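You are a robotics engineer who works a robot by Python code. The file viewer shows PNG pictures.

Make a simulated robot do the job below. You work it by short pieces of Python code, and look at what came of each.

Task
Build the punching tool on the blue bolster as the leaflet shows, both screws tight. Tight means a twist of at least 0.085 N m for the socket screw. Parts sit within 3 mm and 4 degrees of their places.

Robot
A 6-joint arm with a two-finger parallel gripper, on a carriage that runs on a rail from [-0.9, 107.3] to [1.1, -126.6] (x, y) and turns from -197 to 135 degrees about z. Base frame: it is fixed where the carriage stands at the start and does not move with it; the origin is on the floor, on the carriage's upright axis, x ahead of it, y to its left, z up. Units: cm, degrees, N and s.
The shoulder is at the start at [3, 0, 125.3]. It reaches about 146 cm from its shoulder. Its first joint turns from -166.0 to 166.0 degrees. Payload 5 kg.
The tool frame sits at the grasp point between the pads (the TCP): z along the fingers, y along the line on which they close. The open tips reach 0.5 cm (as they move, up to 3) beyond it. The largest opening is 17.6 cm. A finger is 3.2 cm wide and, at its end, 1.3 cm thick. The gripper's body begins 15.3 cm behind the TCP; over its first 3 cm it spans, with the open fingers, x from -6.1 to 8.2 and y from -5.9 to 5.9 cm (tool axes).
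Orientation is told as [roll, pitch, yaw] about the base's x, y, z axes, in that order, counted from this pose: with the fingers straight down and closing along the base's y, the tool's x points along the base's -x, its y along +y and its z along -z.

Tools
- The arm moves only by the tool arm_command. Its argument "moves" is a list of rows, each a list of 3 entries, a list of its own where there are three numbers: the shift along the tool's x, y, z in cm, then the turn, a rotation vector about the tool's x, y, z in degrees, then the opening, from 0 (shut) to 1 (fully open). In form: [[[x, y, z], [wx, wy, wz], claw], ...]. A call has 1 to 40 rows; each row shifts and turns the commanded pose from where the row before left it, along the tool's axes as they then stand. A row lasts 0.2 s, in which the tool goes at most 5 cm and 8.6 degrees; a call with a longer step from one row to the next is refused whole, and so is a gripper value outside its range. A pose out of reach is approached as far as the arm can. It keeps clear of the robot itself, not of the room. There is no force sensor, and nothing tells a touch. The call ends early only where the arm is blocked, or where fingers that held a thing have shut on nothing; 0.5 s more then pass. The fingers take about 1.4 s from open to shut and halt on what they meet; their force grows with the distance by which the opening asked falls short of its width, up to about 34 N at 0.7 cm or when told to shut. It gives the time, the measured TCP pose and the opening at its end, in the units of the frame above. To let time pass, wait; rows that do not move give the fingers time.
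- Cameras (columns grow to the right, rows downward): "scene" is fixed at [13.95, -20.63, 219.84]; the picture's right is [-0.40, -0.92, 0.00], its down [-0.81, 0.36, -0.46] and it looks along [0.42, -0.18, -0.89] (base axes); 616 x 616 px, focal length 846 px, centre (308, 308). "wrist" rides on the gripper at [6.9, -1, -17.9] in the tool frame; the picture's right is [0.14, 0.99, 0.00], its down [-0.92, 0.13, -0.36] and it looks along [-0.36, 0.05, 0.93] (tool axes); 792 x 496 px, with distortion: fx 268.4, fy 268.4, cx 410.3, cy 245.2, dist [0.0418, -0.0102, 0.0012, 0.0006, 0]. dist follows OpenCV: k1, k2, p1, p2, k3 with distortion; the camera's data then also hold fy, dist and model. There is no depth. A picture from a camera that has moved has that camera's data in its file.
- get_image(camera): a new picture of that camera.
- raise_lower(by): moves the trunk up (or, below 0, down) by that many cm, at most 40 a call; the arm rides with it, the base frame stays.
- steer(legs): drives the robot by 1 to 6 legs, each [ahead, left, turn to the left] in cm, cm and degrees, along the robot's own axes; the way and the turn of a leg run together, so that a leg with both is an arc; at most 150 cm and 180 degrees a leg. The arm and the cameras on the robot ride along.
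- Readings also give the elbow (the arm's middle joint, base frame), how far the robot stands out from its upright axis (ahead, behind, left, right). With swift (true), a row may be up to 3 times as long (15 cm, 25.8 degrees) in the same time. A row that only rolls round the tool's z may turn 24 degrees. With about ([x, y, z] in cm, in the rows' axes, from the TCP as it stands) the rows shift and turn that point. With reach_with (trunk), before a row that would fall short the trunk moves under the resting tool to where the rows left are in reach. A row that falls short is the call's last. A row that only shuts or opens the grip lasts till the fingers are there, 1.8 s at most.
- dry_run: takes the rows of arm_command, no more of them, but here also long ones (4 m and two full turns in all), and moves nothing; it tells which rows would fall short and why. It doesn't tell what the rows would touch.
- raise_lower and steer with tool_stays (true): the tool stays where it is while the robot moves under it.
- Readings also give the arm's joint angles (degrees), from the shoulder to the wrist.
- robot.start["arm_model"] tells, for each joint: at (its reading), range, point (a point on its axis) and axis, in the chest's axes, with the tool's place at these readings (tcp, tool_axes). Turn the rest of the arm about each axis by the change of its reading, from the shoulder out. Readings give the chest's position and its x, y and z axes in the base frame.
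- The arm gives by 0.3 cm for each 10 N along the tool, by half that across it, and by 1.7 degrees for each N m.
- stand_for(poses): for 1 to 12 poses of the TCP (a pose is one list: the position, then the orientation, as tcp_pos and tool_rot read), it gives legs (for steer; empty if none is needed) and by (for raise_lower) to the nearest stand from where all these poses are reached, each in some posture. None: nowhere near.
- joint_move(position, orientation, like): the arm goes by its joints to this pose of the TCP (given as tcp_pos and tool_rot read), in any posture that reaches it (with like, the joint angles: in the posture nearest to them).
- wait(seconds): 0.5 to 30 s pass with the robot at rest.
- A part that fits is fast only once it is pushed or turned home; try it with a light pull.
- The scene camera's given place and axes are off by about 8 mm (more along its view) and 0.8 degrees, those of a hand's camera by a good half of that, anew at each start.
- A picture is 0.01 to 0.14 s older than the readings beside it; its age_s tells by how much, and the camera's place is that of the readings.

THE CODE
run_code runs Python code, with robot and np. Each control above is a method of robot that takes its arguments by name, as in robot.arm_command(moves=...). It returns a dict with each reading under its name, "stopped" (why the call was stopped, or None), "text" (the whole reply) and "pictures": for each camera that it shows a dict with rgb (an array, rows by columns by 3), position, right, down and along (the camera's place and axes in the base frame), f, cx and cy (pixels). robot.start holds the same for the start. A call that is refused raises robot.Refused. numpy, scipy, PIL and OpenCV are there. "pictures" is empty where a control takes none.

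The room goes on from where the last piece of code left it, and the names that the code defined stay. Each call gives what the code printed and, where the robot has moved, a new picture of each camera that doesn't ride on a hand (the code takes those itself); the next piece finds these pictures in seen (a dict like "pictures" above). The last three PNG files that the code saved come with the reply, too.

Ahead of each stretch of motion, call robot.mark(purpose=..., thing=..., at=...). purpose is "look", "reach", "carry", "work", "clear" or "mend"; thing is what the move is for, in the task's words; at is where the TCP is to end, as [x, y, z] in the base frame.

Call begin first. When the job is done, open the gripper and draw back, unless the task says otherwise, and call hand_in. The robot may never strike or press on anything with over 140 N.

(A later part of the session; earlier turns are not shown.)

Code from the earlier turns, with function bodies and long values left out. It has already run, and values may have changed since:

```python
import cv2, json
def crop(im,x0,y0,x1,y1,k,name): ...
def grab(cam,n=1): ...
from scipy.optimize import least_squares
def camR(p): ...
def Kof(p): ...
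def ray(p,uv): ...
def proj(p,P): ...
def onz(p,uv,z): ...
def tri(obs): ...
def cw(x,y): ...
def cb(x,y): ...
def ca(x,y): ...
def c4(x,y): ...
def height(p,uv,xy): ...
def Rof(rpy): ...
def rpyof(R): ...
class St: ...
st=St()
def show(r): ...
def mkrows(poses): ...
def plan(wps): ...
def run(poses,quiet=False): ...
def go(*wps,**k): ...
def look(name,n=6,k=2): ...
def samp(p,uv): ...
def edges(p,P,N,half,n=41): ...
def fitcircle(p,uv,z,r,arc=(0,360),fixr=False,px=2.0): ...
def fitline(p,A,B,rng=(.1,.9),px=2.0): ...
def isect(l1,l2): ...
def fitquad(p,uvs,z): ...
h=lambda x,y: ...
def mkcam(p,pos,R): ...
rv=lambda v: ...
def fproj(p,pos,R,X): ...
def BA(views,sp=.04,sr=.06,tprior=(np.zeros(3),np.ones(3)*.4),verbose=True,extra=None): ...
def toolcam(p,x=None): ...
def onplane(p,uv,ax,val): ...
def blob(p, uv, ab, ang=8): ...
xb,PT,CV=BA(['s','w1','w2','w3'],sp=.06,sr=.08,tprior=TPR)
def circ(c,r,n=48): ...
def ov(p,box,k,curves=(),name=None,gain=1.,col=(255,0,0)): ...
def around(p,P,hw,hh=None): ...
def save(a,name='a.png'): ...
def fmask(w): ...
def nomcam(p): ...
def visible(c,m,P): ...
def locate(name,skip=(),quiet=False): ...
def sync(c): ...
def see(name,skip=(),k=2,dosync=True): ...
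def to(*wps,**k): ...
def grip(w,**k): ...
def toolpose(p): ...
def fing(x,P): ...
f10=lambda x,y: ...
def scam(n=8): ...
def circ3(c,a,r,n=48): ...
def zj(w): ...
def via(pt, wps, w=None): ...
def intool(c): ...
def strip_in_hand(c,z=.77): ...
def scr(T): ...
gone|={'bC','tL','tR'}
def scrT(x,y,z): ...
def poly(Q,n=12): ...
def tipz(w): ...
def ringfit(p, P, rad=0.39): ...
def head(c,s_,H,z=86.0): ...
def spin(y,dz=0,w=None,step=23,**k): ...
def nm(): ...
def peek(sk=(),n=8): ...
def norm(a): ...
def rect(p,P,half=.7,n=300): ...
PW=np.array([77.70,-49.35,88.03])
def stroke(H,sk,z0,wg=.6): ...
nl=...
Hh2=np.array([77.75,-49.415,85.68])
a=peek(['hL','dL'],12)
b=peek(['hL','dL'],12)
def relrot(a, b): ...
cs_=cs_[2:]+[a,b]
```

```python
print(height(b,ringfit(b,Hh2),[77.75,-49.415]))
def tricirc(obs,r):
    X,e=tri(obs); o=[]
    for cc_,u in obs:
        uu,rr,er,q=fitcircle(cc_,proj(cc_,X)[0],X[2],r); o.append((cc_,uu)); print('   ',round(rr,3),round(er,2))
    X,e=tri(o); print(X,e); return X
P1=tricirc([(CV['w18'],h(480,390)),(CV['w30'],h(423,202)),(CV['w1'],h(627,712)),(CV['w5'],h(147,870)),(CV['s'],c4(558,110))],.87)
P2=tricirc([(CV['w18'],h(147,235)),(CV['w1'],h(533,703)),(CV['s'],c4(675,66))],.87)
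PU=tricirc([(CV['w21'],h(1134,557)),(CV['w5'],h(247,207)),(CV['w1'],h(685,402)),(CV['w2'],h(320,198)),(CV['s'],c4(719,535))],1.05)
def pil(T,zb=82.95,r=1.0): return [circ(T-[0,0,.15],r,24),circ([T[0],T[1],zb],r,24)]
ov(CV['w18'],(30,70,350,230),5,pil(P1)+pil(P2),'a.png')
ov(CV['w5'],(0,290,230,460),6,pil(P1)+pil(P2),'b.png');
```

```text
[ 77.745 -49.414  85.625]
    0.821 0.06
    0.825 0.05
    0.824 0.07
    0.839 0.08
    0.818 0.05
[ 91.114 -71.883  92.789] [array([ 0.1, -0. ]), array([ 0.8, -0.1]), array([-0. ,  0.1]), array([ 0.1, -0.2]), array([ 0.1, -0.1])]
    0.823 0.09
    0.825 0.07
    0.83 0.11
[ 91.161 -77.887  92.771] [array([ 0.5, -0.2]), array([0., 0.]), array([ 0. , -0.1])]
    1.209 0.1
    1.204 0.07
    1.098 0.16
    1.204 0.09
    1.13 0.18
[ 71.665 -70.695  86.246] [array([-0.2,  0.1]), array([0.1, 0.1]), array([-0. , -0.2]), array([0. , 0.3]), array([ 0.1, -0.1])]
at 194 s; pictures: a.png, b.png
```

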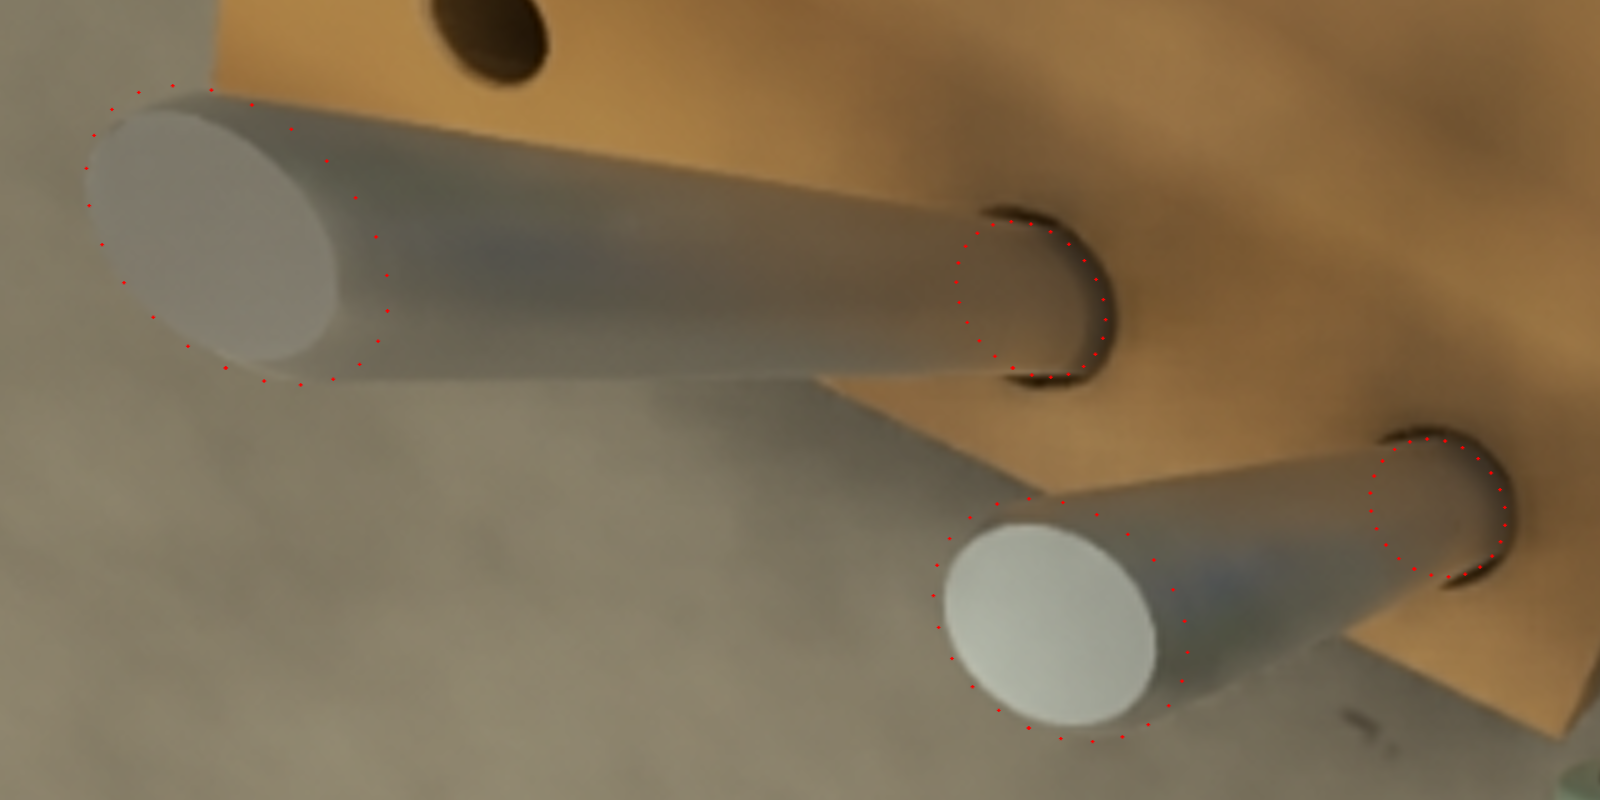

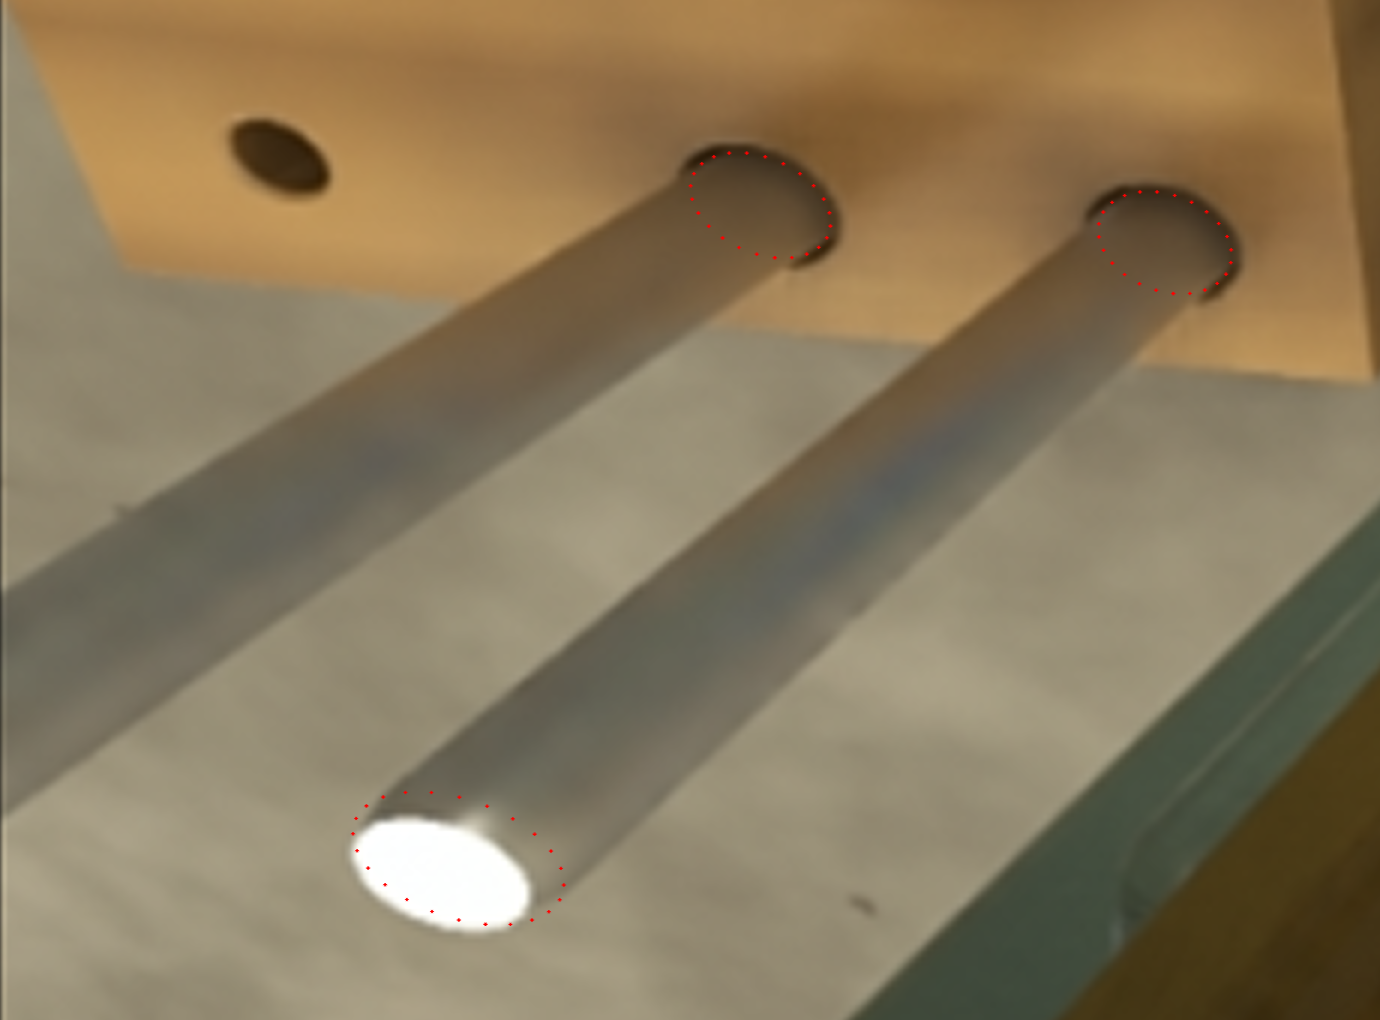

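```python
gone.add('hL')
robot.mark(purpose='reach',thing='first guide pillar',at=[P1[0],P1[1],92.3])
go(([st.p[0],st.p[1],90],-109,2,2),([79.5,-52.5,94],-104,4.2,3.5),([88,-66.5,97.5],-90,4.2,4),([P1[0]-.05,P1[1]+1,96.8],-90,4.2,3),([P1[0]-.05,P1[1]+.04,95],-90,4.2,2),([P1[0]-.05,P1[1]+.04,92.3],-90,4.2,1))
c=see('w40',dosync=False); print(c['tR'].T@(P1-c['tp']))
tc=intool(c); z=c['tp'][2]-92.78; print(fitcircle(tc,proj(c,P1)[0],z,.825))
```

```text
t 197.3 pos [91.13, -72.03, 92.18] rot [0.0, 0.2, -90.0] w 4.21 j [7.5, 54.5, 0.0, 86.8, 0.2, 38.8, 82.2] stop None | cmd [ 91.064 -71.843  92.3  ] [  0.   0. -90.] err [ 0.066 -0.187 -0.12 ]
w40 tool [ 91.083 -72.001  92.175] [ -0.081   0.227 -90.061] corr [-0.047  0.029 -0.005  0.033  0.025 -0.084] {'bR': 0.39, 'spr1': 0.08, 'spr2': 0.1, 'b_fr': 0.42, 'b_nr': 0.03}
[ 0.12   0.029 -0.614]
(array([404.889, 250.593]), np.float64(0.8290926736495329), np.float64(0.08270575830735416), array([ 0.044,  0.034, -0.605]))
at 197 s; pictures: scene, w.png
```

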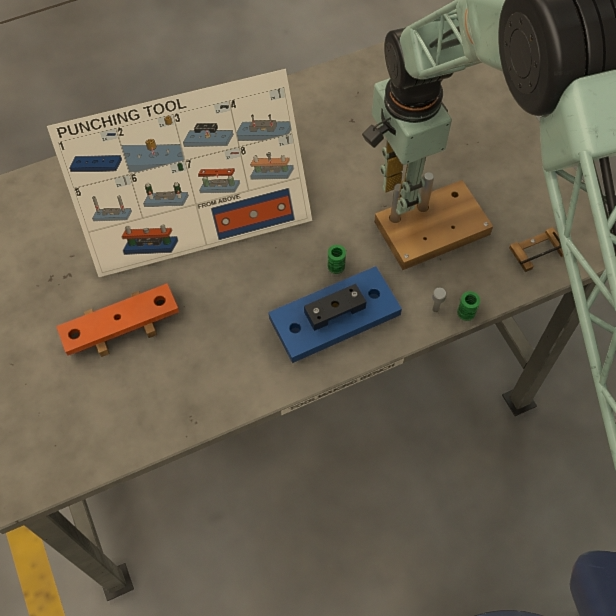

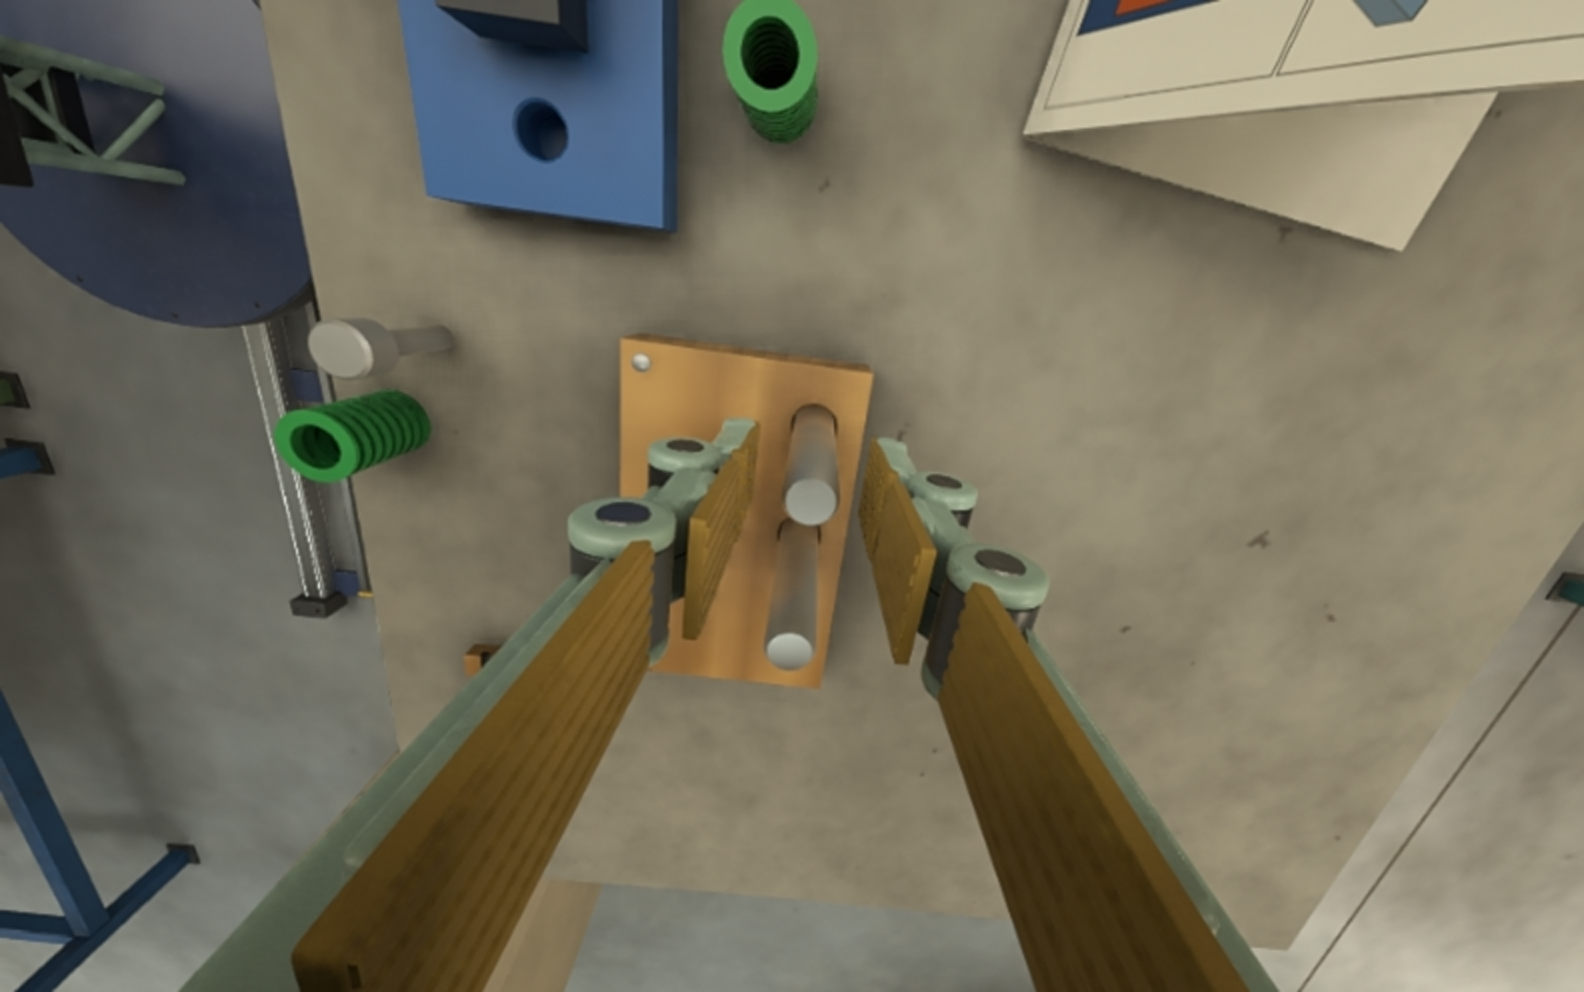

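```python
grip(1.2)
BL=PT['bL'].copy();BR=PT['bR'].copy()
robot.mark(purpose='carry',thing='first guide pillar',at=[BL[0],BL[1],91.9])
go((st.p+[0,0,3.6],None,None,1.2),([90.7,-71,98.3],None,None,3),([89,-67.5,99.6],None,None,4),([BL[0]+1,BL[1]-1.5,99.2],None,None,4),([BL[0],BL[1],97.5],None,None,2.5),([BL[0],BL[1],95.0],None,None,.7))
c=see('w41',dosync=False,skip=['bL']); print(c['tR'].T@(BL-c['tp']))
tc=intool(c); u,rr,e,top=fitcircle(tc,proj(tc,[0,0,-.6])[0],-.6,.825); print(rr,e,top)
s_=scam()
def W(c,P): return c['tp']+np.atleast_2d(P)@c['tR'].T
cs=[W(c,circ(top+[0,0,11.8],1.,24))]
save(np.hstack([ov(c,(380,180,440,270),11,cs,None,1.3),ov(s_,around(s_,BL+[0,0,3],20,33),15,cs,None,1.5)]))
```

```text
t 198.0 pos [91.13, -72.03, 92.19] rot [0.0, 0.2, -90.0] w 1.96 j [7.5, 54.5, 0.0, 86.8, 0.2, 38.9, 82.2] stop None | cmd [ 91.064 -71.843  92.3  ] [  0.   0. -90.] err [ 0.066 -0.187 -0.11 ]
t 201.8 pos [77.73, -45.41, 94.94] rot [-0.1, -0.1, -90.0] w 1.96 j [-11.5, 45.7, 0.0, 106.1, -0.2, 28.3, 101.7] stop None | cmd [ 77.614 -45.221  95.   ] [  0.   0. -90.] err [ 0.116 -0.189 -0.06 ]
w41 tool [ 77.769 -45.405  94.905] [ -0.054  -0.051 -90.001] corr [ 0.039  0.005 -0.035  0.008 -0.019 -0.   ] {'bR': 0.14, 'wh1': 0.05, 'wh2': 0.07, 'dR': 0.03, 'b_fl': 0.04, 'b_nl': 0.05}
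[ 0.196 -0.143 12.555]
0.831072486747049 0.0838094557342094 [ 0.048 -0.033 -0.6  ]
at 202 s; pictures: scene, w.png, a.png
```

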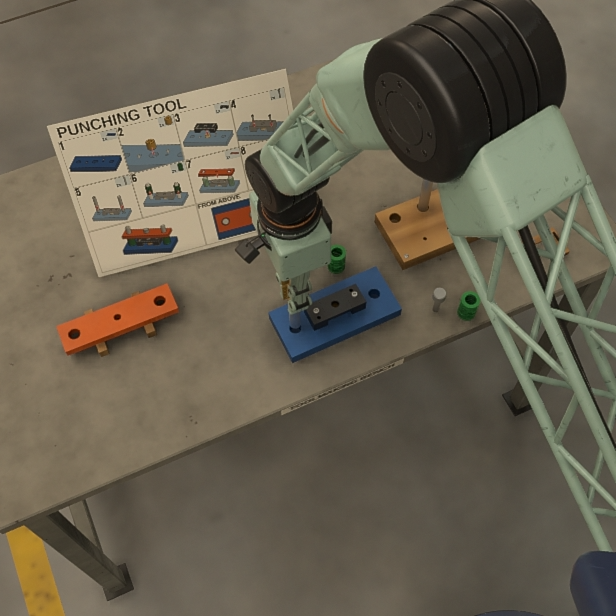

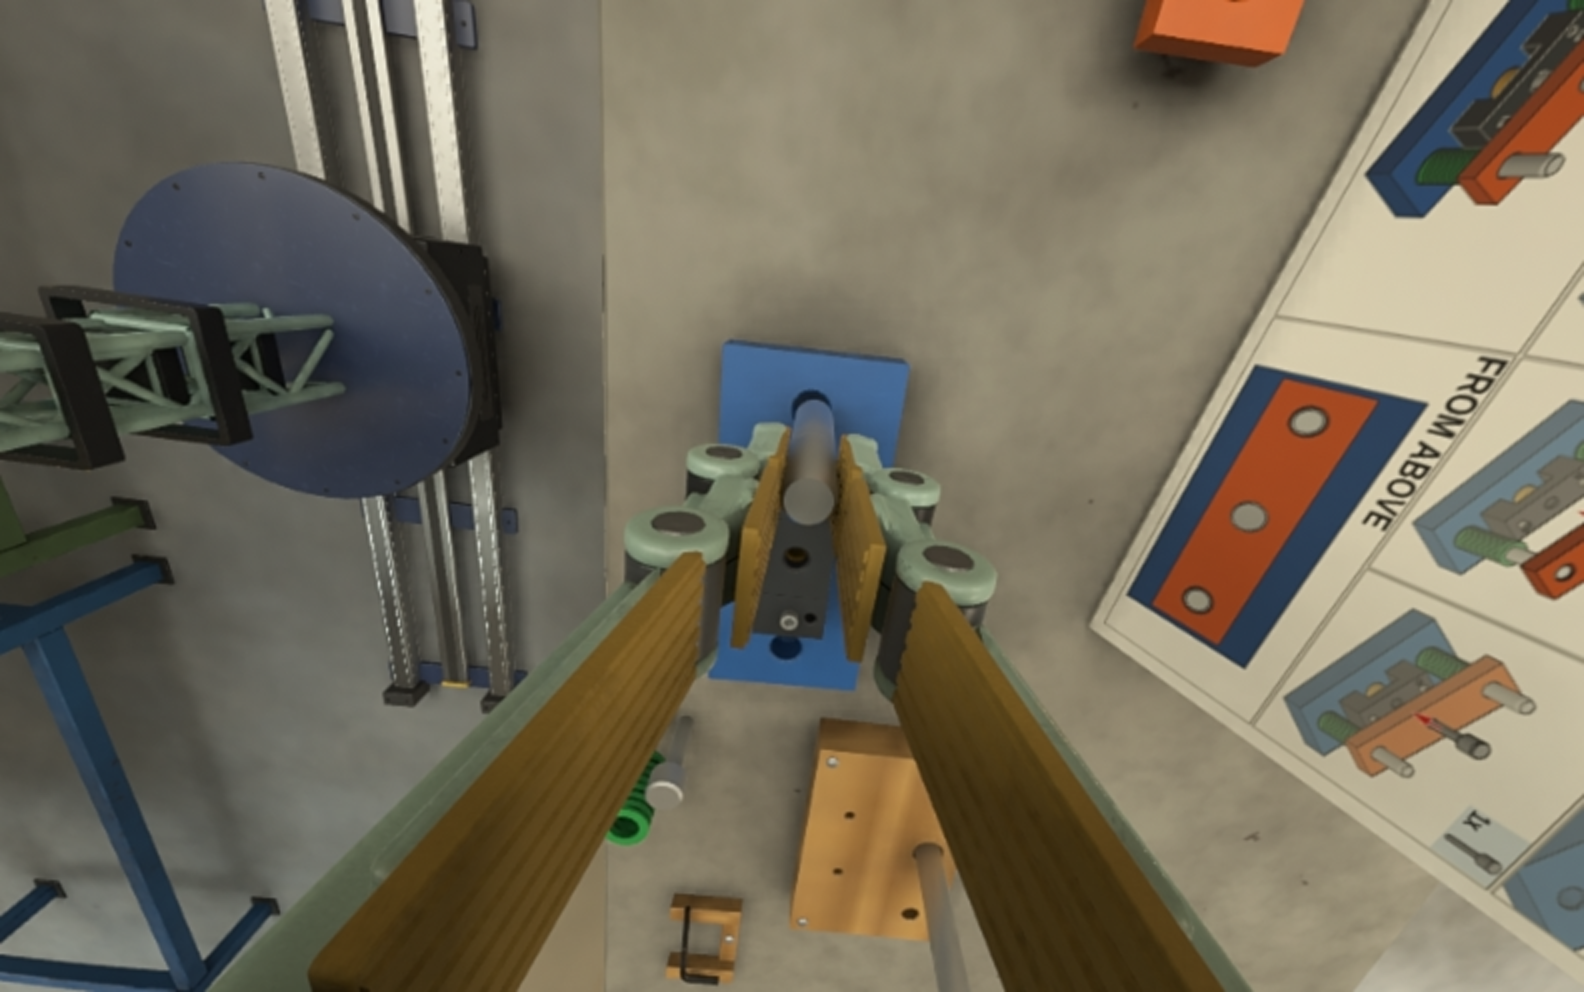

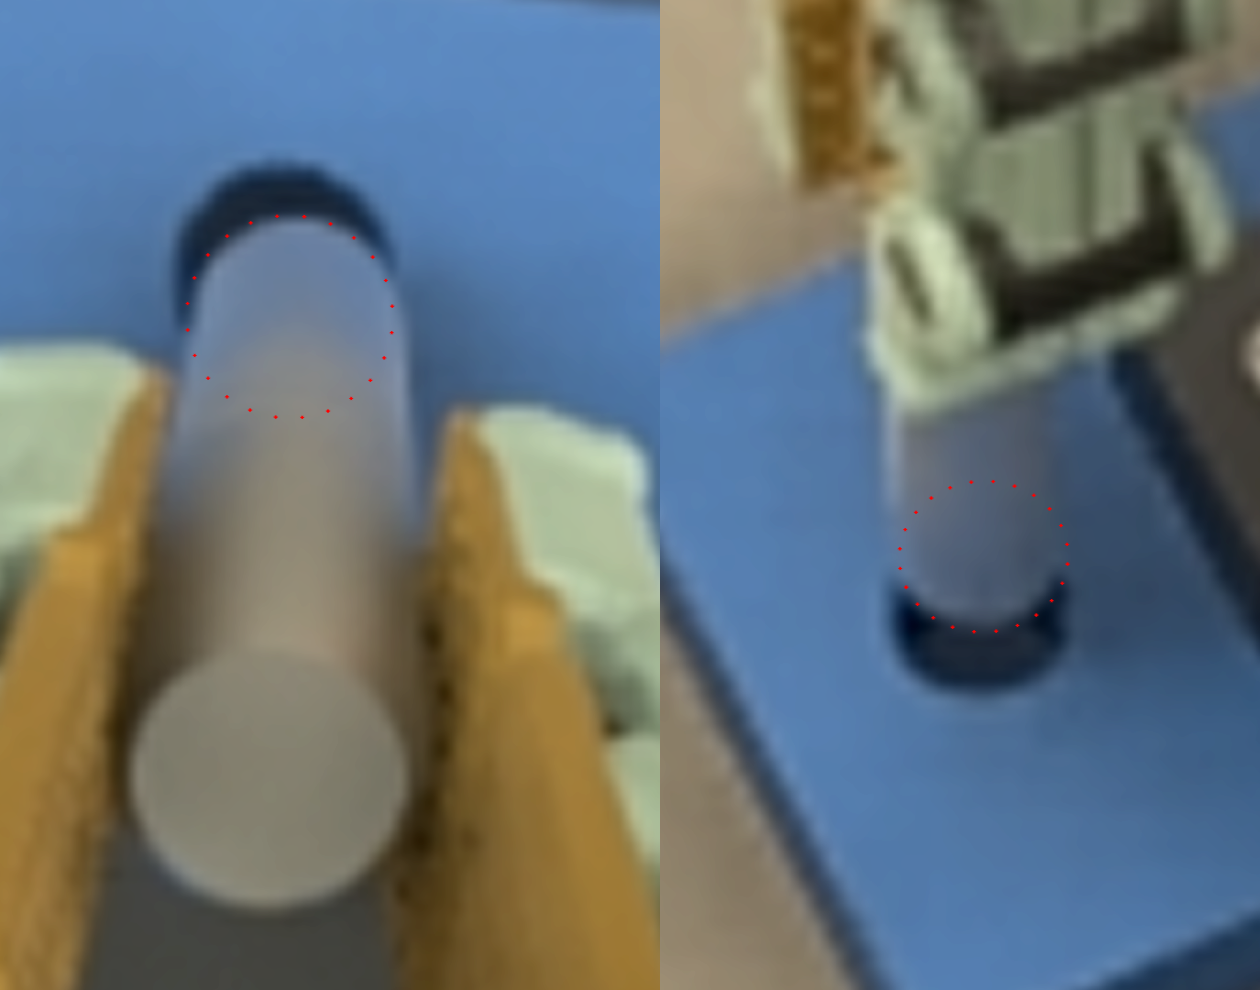

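```python
go((st.p+[-.12,.11,-.75],None,None,.3))
c=peek(['bL']); print(c['tR'].T@(BL-c['tp'])); s_=scam()
cs=[W(c,circ([.08,-.01,11.1],1.,24))]
save(np.hstack([ov(c,(380,180,440,240),11,cs,None,1.3),ov(s_,around(s_,BL+[0,0,1],15),22,cs,None,1.5)]))
```

```text
t 202.9 pos [77.66, -45.14, 94.3] rot [-0.1, -0.2, -90.0] w 1.96 j [-11.7, 46.2, 0.0, 106.2, -0.3, 27.7, 101.9] stop None | cmd [ 77.494 -45.111  94.25 ] [  0.   0. -90.] err [ 0.166 -0.029  0.05 ]
v131 [ 77.623 -45.203  94.21 ] [ -0.13   -0.096 -90.004] lag -0.004 cam -0.025 6
[ 0.002  0.018 11.86 ]
at 203 s; pictures: scene, a.png
```

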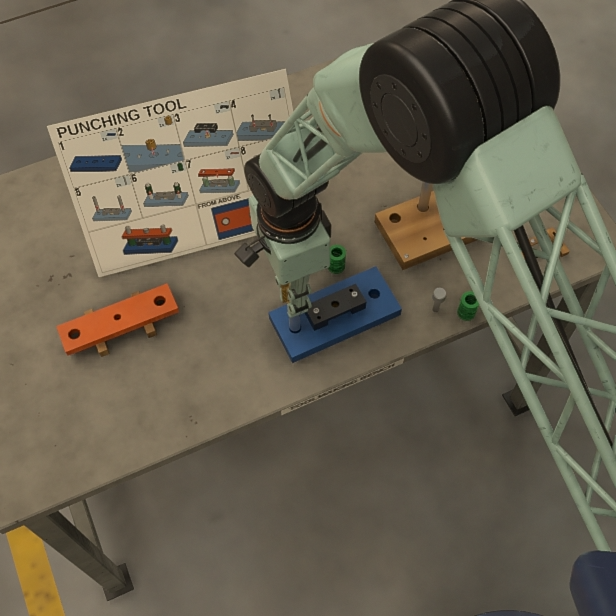

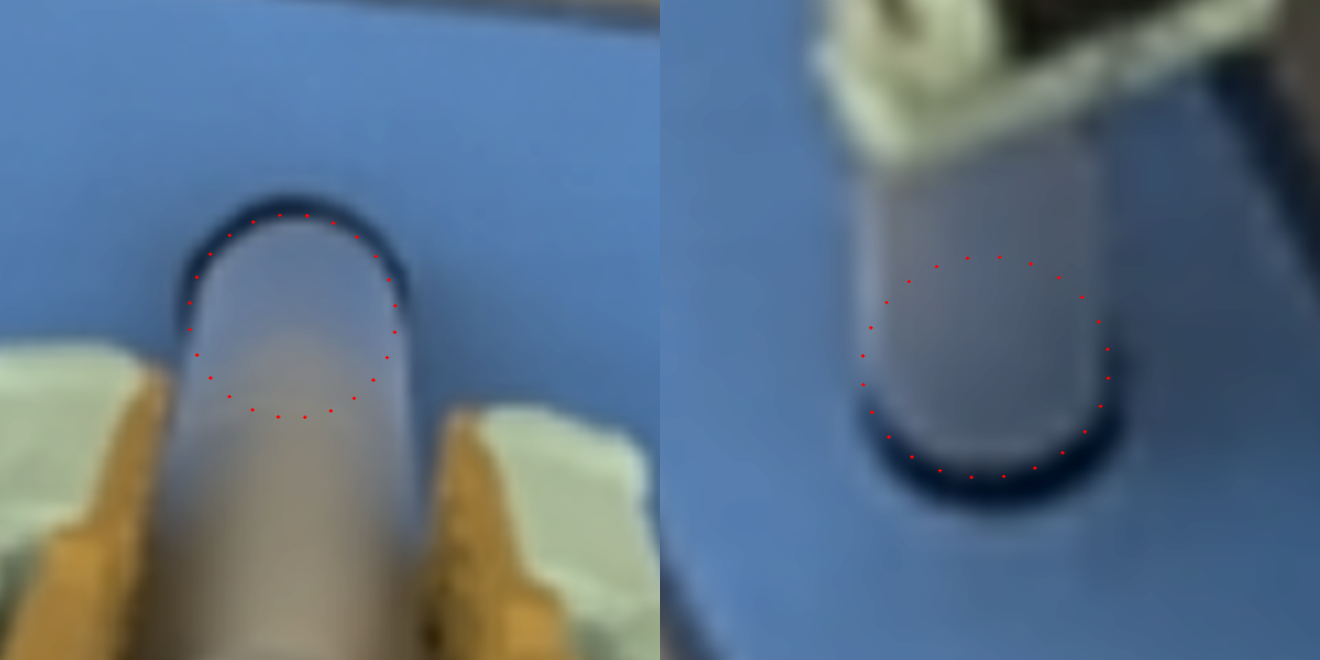

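```python
robot.mark(purpose='work',thing='first guide pillar',at=[BL[0],BL[1],91.9])
go((st.p+[.01,-.06,-.3],None,None,.4),(st.p+[.02,-.06,-1.05],None,None,.3))
c=peek(['bL']); print(c['tR'].T@(BL-c['tp']))
if c['tp'][2]-st.p[2]<.2:
    go(([st.p[0],st.p[1],91.45],None,None,.4)); c=peek(['bL']); print(c['tR'].T@(BL-c['tp']))
tc=intool(c); print(fitcircle(tc,proj(tc,[0,0,-.6])[0],-.6,.825)[1:])
s_=scam()
save(np.hstack([ov(c,(380,180,440,270),11,[],None,1.3),ov(s_,around(s_,BL+[0,0,3],20,33),15,[],None,1.5)]))
```

```text
t 204.1 pos [77.58, -45.24, 93.14] rot [0.0, -0.2, -90.1] w 1.96 j [-11.7, 46.9, 0.0, 106.4, -0.4, 26.7, 101.9] stop None | cmd [ 77.514 -45.171  93.2  ] [  0.   0. -90.] err [ 0.066 -0.069 -0.06 ]
v132 [ 77.551 -45.254  93.08 ] [ -0.018  -0.135 -90.032] lag -0.032 cam -0.086 6
[ 0.059  0.067 10.73 ]
t 205.4 pos [77.68, -45.19, 91.74] rot [-0.2, -0.1, -90.0] w 1.96 j [-11.7, 48.0, 0.0, 106.2, -0.2, 26.1, 101.8] stop None | cmd [ 77.514 -45.171  91.45 ] [  0.   0. -90.] err [ 0.166 -0.019  0.29 ]
v133 [ 77.591 -45.241  91.868] [ -0.206  -0.116 -89.997] lag 0.003 cam 0.038 6
[0.04  0.058 9.518]
(np.float64(0.8295940078875004), np.float64(0.10012093133741254), array([ 0.049, -0.028, -0.6  ]))
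at 205 s; pictures: scene, a.png
```

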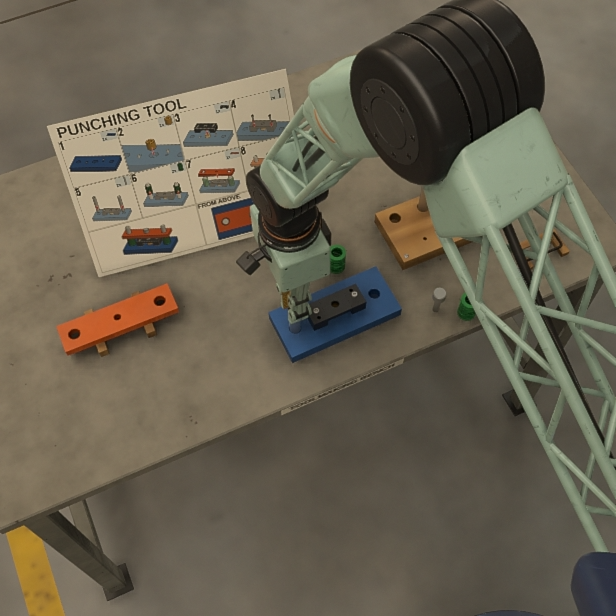

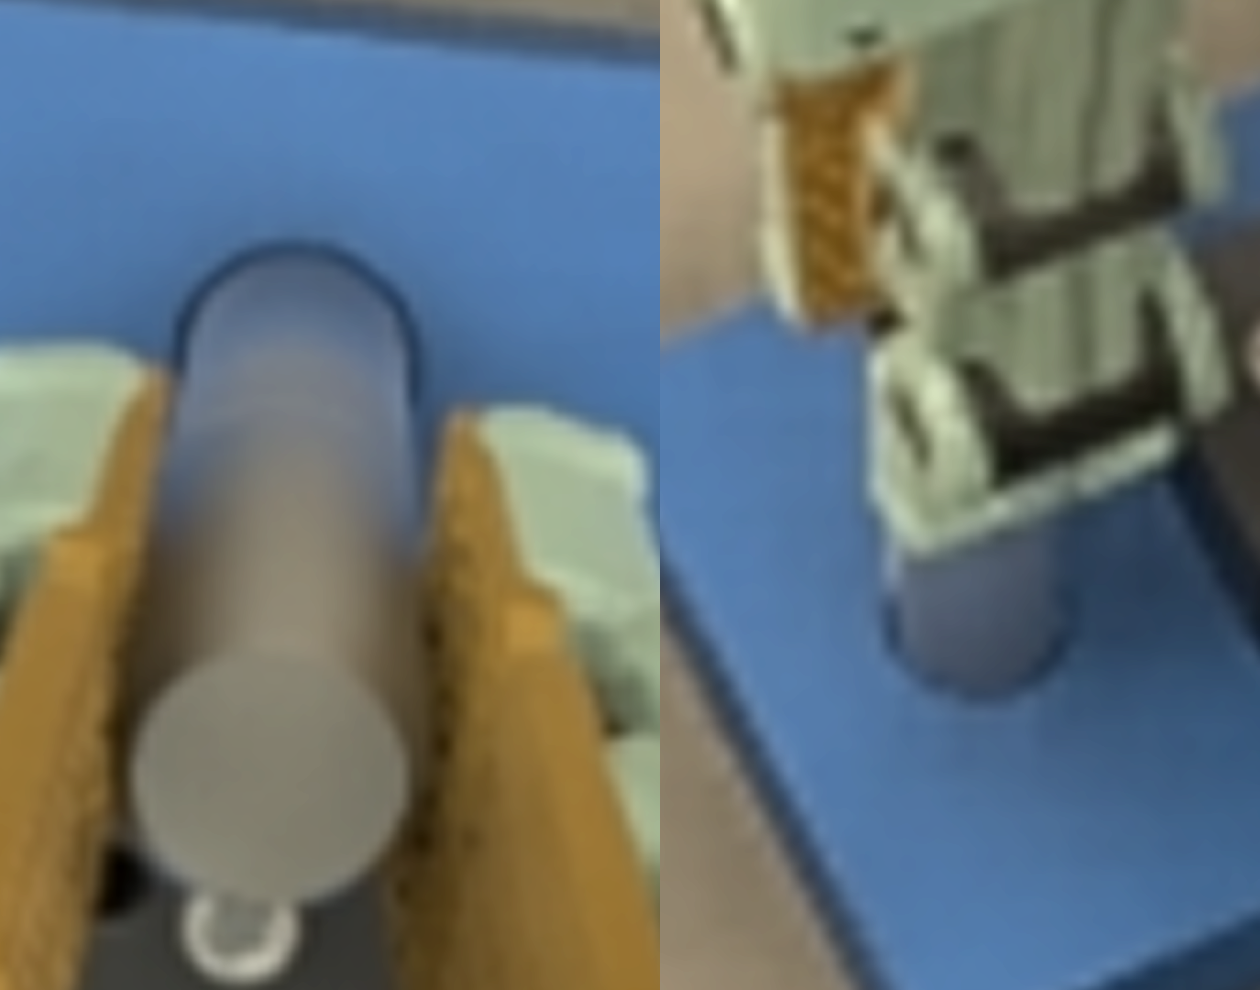

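```python
go(([st.p[0]+.04,st.p[1],91.05],None,None,.4)); c=peek(['bL'])
tc=intool(c); print(fitcircle(tc,proj(tc,[0,0,-.6])[0],-.6,.825)[1:])
go(([st.p[0],st.p[1],c['tp'][2]+.35],None,None,.4)); c=peek(['bL'])
tc=intool(c); print(fitcircle(tc,proj(tc,[0,0,-.6])[0],-.6,.825)[1:])
```

```text
t 206.0 pos [77.73, -45.2, 91.73] rot [-0.1, -0.1, -90.0] w 1.96 j [-11.7, 48.0, 0.0, 106.1, -0.2, 26.0, 101.7] stop None | cmd [ 77.554 -45.171  91.05 ] [  0.   0. -90.] err [ 0.176 -0.029  0.68 ]
v134 [ 77.64  -45.25   91.839] [ -0.115  -0.102 -90.015] lag -0.015 cam 0.031 6
(np.float64(0.8309153348866393), np.float64(0.12546124117084734), array([ 0.042, -0.008, -0.6  ]))
t 207.1 pos [77.63, -45.24, 92.0] rot [-0.1, -0.2, -90.0] w 1.96 j [-11.7, 47.7, 0.0, 106.3, -0.3, 26.1, 101.9] stop None | cmd [ 77.554 -45.171  92.189] [  0.   0. -90.] err [ 0.076 -0.069 -0.189]
v135 [ 77.673 -45.248  92.069] [ -0.114  -0.154 -90.003] lag -0.003 cam -0.087 6
(np.float64(0.8317935059130509), np.float64(0.10046950709394373), array([ 0.041,  0.002, -0.6  ]))
at 207 s; pictures: scene
```

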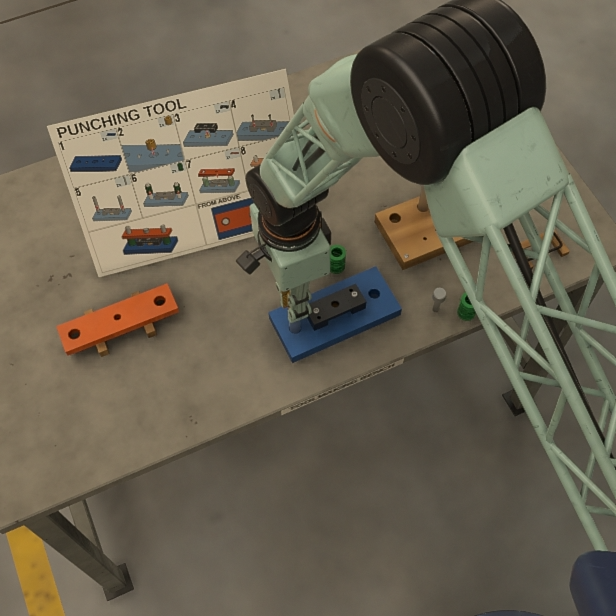

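```python
ims=[]
for v,P in[('w4',BL),('w3',BL),('w18',BR),('w40',BR)]:
    q=CV[v]; ims.append(np.vstack([ov(q,around(q,P,24),9,cs,None,2.6) for cs in([],[circ([P[0],P[1],80.45],1.03,40),circ([P[0],P[1],82.31],1.03,40)])]))
save(np.hstack(ims))
for v in('w14','w17','w6'):
    q=CV[v]; print(v,fitcircle(q,proj(q,[BL[0],BL[1],80.45])[0],80.45,1.03,px=1.)[1:],fitcircle(q,proj(q,BL)[0],82.4,1.17,px=1.)[1:])
q=CV['w7']; a1=ov(q,(630,0,750,100),8)
q=CV['w41']; a2=ov(q,(670,10,790,110),8)
save(np.hstack([a1,a2]),'b.png')
```

```text
w14 (np.float64(1.0583998015805913), np.float64(0.12708341670297696), array([ 77.581, -45.263,  80.45 ])) (np.float64(1.1301528097122608), np.float64(0.08074848573373912), array([ 77.594, -45.201,  82.4  ]))
w17 (np.float64(1.0571379067163147), np.float64(0.17460599802421137), array([ 77.566, -45.249,  80.45 ])) (np.float64(1.1327529823731588), np.float64(0.07333087548009051), array([ 77.607, -45.207,  82.4  ]))
w6 (np.float64(1.016156581015699), np.float64(0.20038025804186055), array([ 77.613, -45.247,  80.45 ])) (np.float64(1.038509468130325), np.float64(0.2056735452790452), array([ 77.636, -45.215,  82.4  ]))
at 207 s; pictures: a.png, b.png
```

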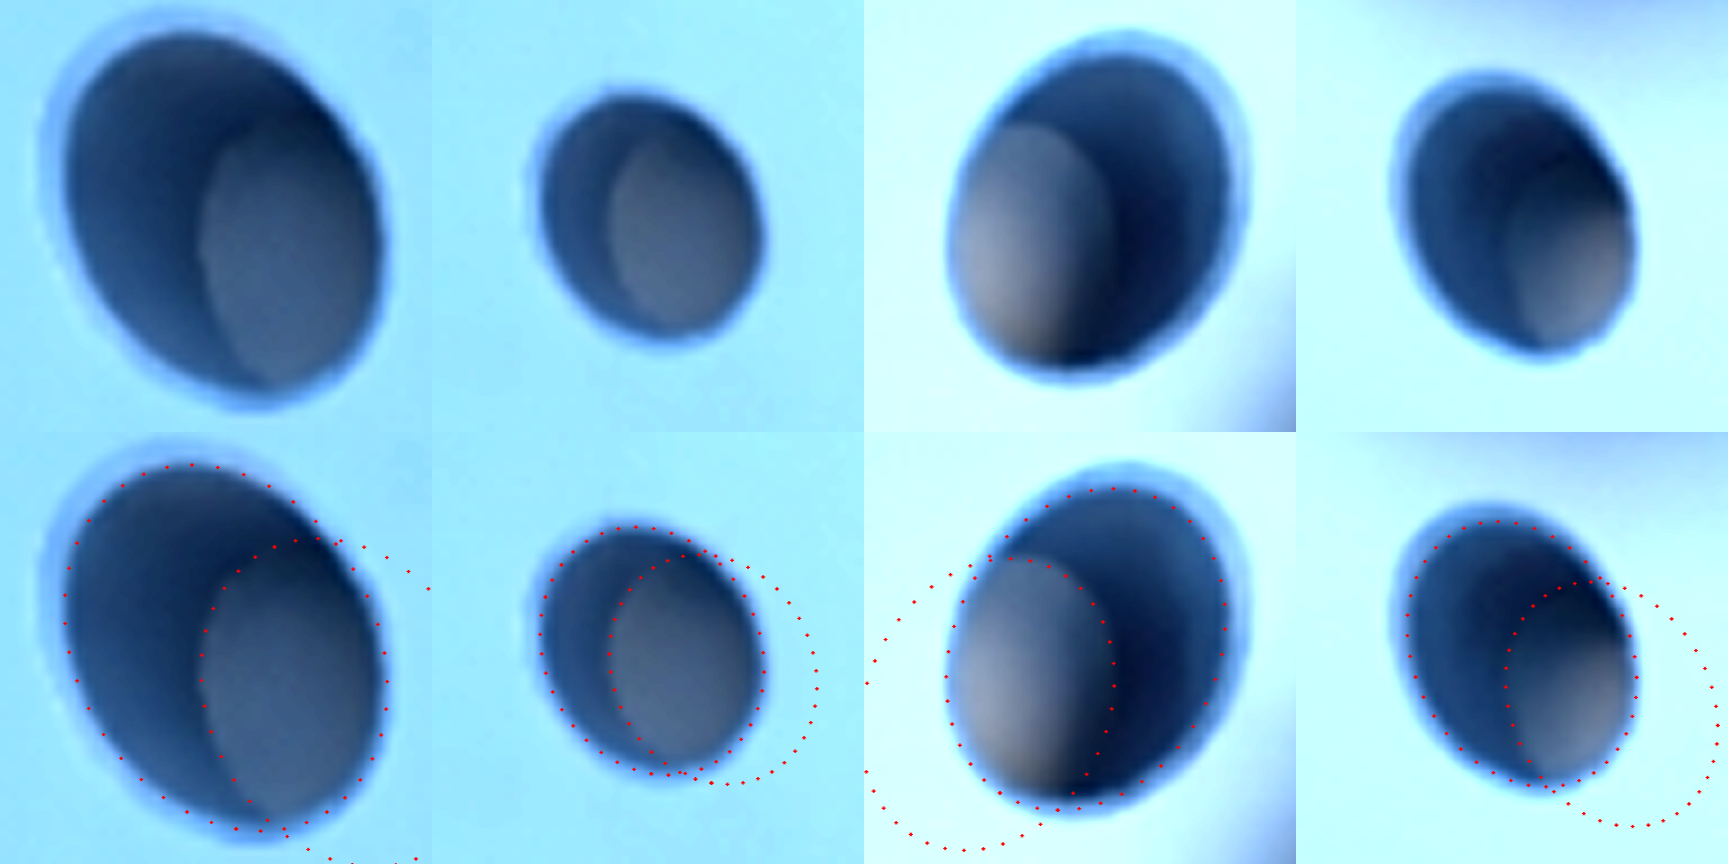

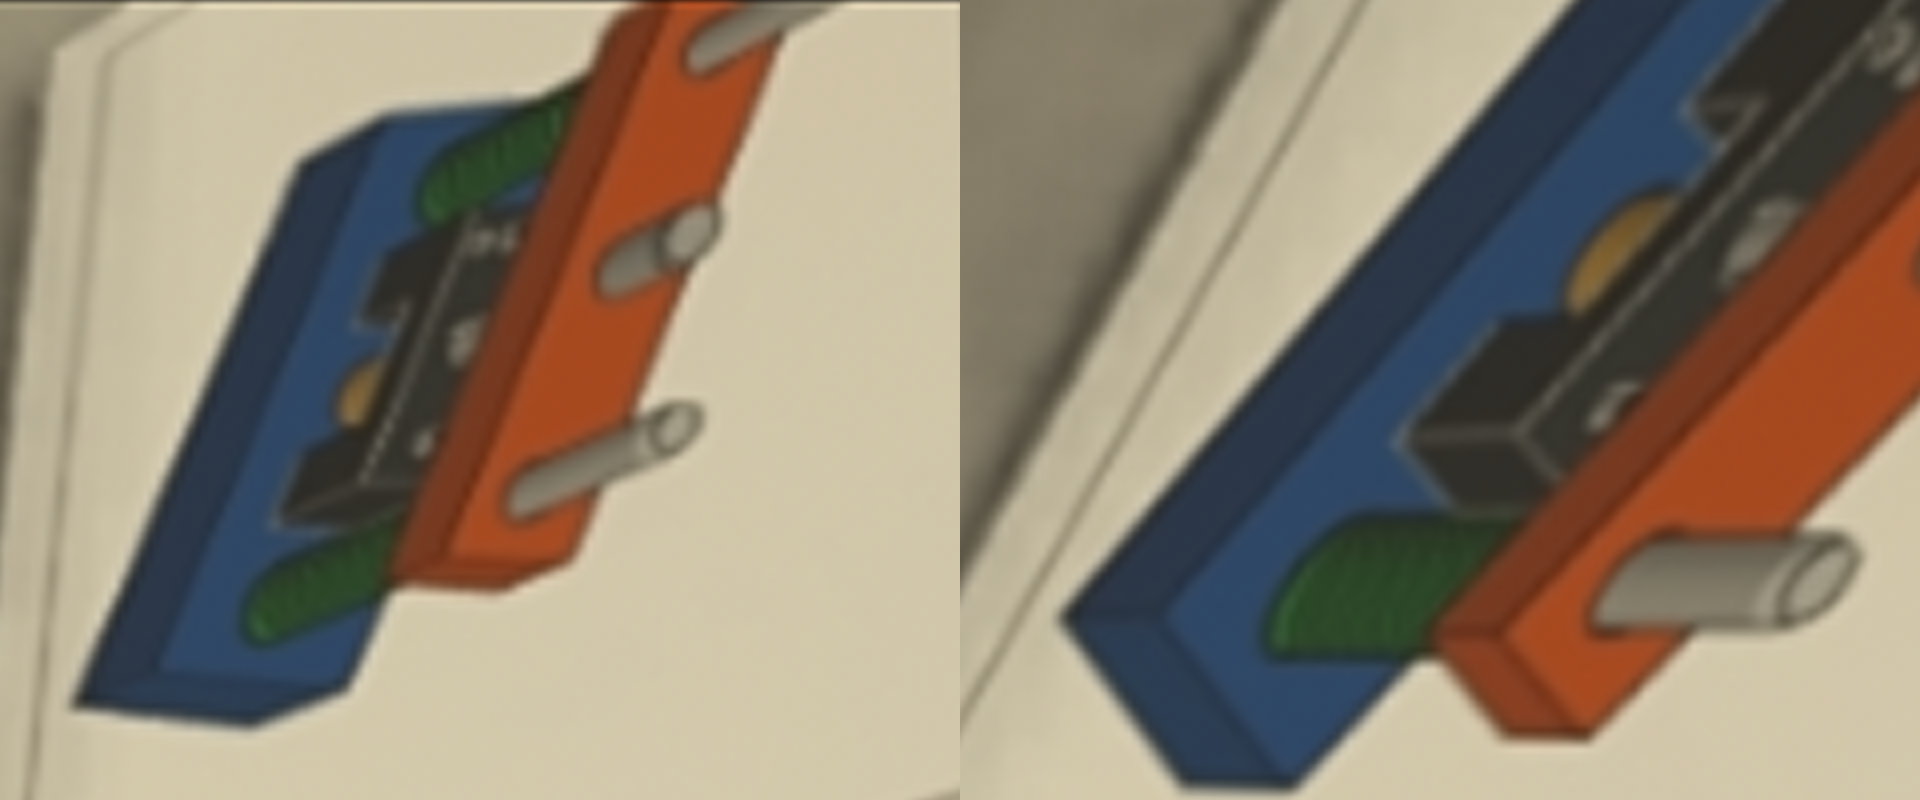

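```python
go(([st.p[0],st.p[1],94.15],None,None,.7),([st.p[0],st.p[1],93.1],None,None,.35)); c=peek(['bL'])
if c['tp'][2]-st.p[2]<.2:
    go(([st.p[0],st.p[1],90.8],None,None,.4)); c=peek(['bL'])
    tc=intool(c); print(fitcircle(tc,proj(tc,[0,0,-.6])[0],-.6,.825)[1:])
    go(([st.p[0],st.p[1],c['tp'][2]+.35],None,None,.45)); c=peek(['bL'])
    tc=intool(c); print(fitcircle(tc,proj(tc,[0,0,-.6])[0],-.6,.825)[1:])
```

```text
t 208.8 pos [77.73, -45.21, 92.9] rot [-0.1, -0.1, -90.0] w 1.96 j [-11.7, 47.1, 0.0, 106.2, -0.3, 26.8, 101.8] stop None | cmd [ 77.554 -45.171  93.1  ] [  0.   0. -90.] err [ 0.176 -0.039 -0.2  ]
v136 [ 77.666 -45.255  92.944] [ -0.071  -0.12  -90.019] lag -0.019 cam -0.095 6
t 210.2 pos [77.68, -45.27, 91.95] rot [0.0, -0.1, -90.0] w 1.96 j [-11.6, 48.0, 0.0, 106.1, -0.1, 25.9, 101.6] stop None | cmd [ 77.554 -45.171  90.8  ] [  0.   0. -90.] err [ 0.126 -0.099  1.15 ]
v137 [ 77.678 -45.283  91.897] [ -0.033  -0.012 -89.994] lag 0.006 cam 0.083 6
(np.float64(0.8335101978581662), np.float64(0.13883709971455976), array([ 0.028,  0.017, -0.6  ]))
t 211.4 pos [77.72, -45.31, 92.03] rot [-0.1, -0.1, -90.0] w 1.96 j [-11.7, 47.7, 0.0, 106.2, -0.3, 26.1, 101.8] stop None | cmd [ 77.554 -45.171  92.247] [  0.   0. -90.] err [ 0.166 -0.139 -0.217]
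v138 [ 77.697 -45.29   92.097] [ -0.088  -0.112 -89.997] lag 0.003 cam 0.063 6
(np.float64(0.8364069887765584), np.float64(0.16554506236371141), array([ 0.022,  0.015, -0.6  ]))
at 211 s; pictures: scene
```

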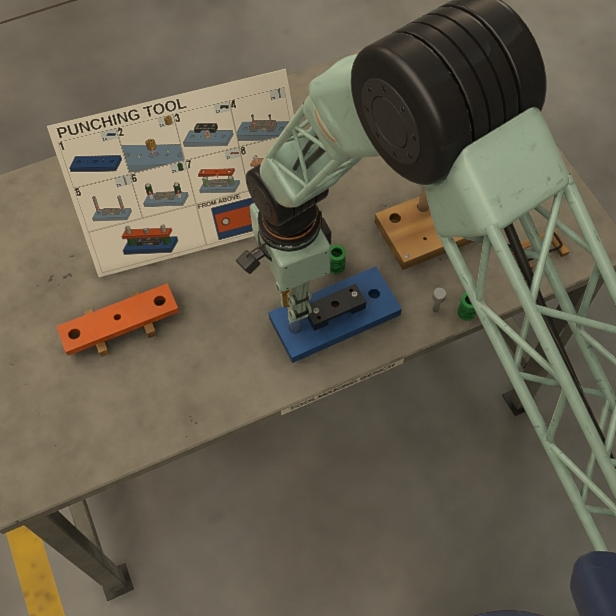

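```python
go(([st.p[0]-.04,st.p[1]+.02,91.7],None,None,.3),quiet=True)
robot.mark(purpose='clear',thing='first guide pillar',at=[BL[0],BL[1],96.5])
grip(4.2,quiet=True); c=peek(['bL']); print(fitcircle(c,proj(c,[BL[0],BL[1],92.45])[0],92.45,.825)[1:])
gone.add('bL')
robot.mark(purpose='reach',thing='second guide pillar',at=[P2[0],P2[1],92.3])
go(([st.p[0],st.p[1],95.5],None,None,2),([st.p[0]+.3,st.p[1]-2.5,97.3],None,None,3.5),([P2[0]-1,P2[1]+3,97.5],None,None,4.5),([P2[0]-.05,P2[1]+.6,96.6],None,None,3),([P2[0]-.05,P2[1]+.06,95],None,None,2),([P2[0]-.05,P2[1]+.06,92.3],None,None,1))
c=see('w42',dosync=False,k=0); print(c['tR'].T@(P2-c['tp']))
tc=intool(c); zp=c['tp'][2]-92.78; print(fitcircle(tc,proj(c,P2)[0],zp,.825))
```

```text
v139 [ 77.703 -45.285  91.563] [ -0.084  -0.075 -90.018] lag -0.018 cam -0.133 7
(np.float64(0.8365655017183176), np.float64(0.1816002608324538), array([ 77.621, -45.317,  92.45 ]))
t 216.2 pos [91.14, -77.91, 92.15] rot [-0.2, -0.1, -90.0] w 4.18 j [11.2, 55.3, 0.0, 84.8, -0.3, 40.1, 78.9] stop None | cmd [ 91.111 -77.827  92.3  ] [  0.   0. -90.] err [ 0.029 -0.083 -0.15 ]
w42 tool [ 91.223 -77.962  92.104] [ -0.216  -0.089 -90.019] corr [ 0.083 -0.052 -0.046 -0.015 -0.041 -0.001] {'spr2': 0.01, 'wh1': 0.1, 'wh3': 0.05}
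[ 0.075 -0.064 -0.666]
(array([403.105, 250.575]), np.float64(0.8206686227869225), np.float64(0.07019747623969619), array([ 0.058, -0.085, -0.676]))
at 216 s; pictures: scene
```

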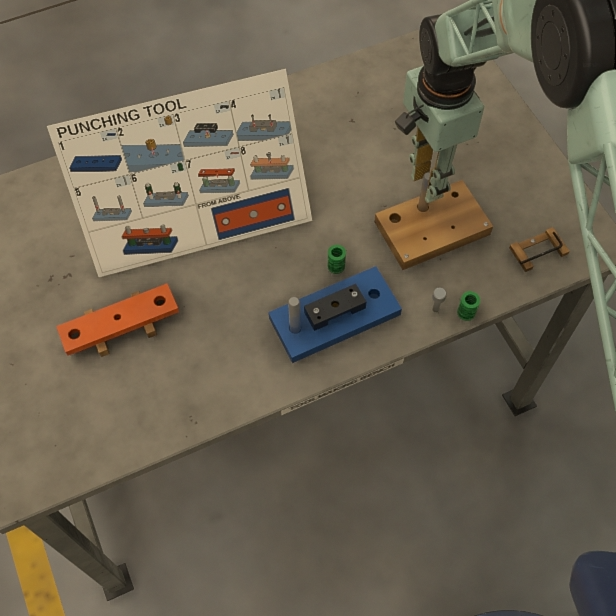

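```python
grip(1.2)
robot.mark(purpose='carry',thing='second guide pillar',at=[BR[0],BR[1],91.8])
q=BR+[-.1,.05,0]
go((st.p+[-.04,0,3.4],None,None,1.2),([90,-76.5,97.6],None,None,3),([q[0]+1,q[1]-1.5,97.5],None,None,4),([q[0],q[1],96.3],None,None,2.5),([q[0],q[1],94.3],None,None,.6))
c=see('w43',dosync=False,skip=['bR'],k=0); print(c['tR'].T@(BR-c['tp']))
tc=intool(c); u,rr,e,top=fitcircle(tc,proj(tc,[0,0,zp])[0],zp,.825); print(rr,e,top)
s_=scam()
cs=[W(c,circ(top+[0,0,11.7],1.,24))]
save(np.hstack([ov(c,(380,180,440,240),11,cs,None,1.3),ov(s_,around(s_,BR+[0,0,1],15),22,cs,None,1.5)]))
```

```text
t 216.9 pos [91.13, -77.92, 92.17] rot [-0.2, -0.1, -90.0] w 1.97 j [11.2, 55.3, 0.0, 84.8, -0.3, 40.1, 78.9] stop None | cmd [ 91.111 -77.827  92.3  ] [  0.   0. -90.] err [ 0.019 -0.093 -0.13 ]
t 220.1 pos [78.3, -61.13, 94.18] rot [-0.2, -0.2, -90.0] w 1.97 j [0.4, 45.6, 0.0, 107.6, -0.4, 27.0, 89.8] stop None | cmd [ 78.049 -61.166  94.3  ] [  0.   0. -90.] err [ 0.251  0.036 -0.12 ]
w43 tool [ 78.207 -61.141  94.226] [ -0.226  -0.127 -89.996] corr [-0.093 -0.011  0.046  0.007  0.021  0.022] {'spr1': 0.06, 'dR': 0.08, 'dL': 0.07}
[-0.048 -0.011 11.864]
0.817492049269965 0.09113110865591874 [ 0.104 -0.004 -0.676]
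at 220 s; pictures: scene, a.png
```

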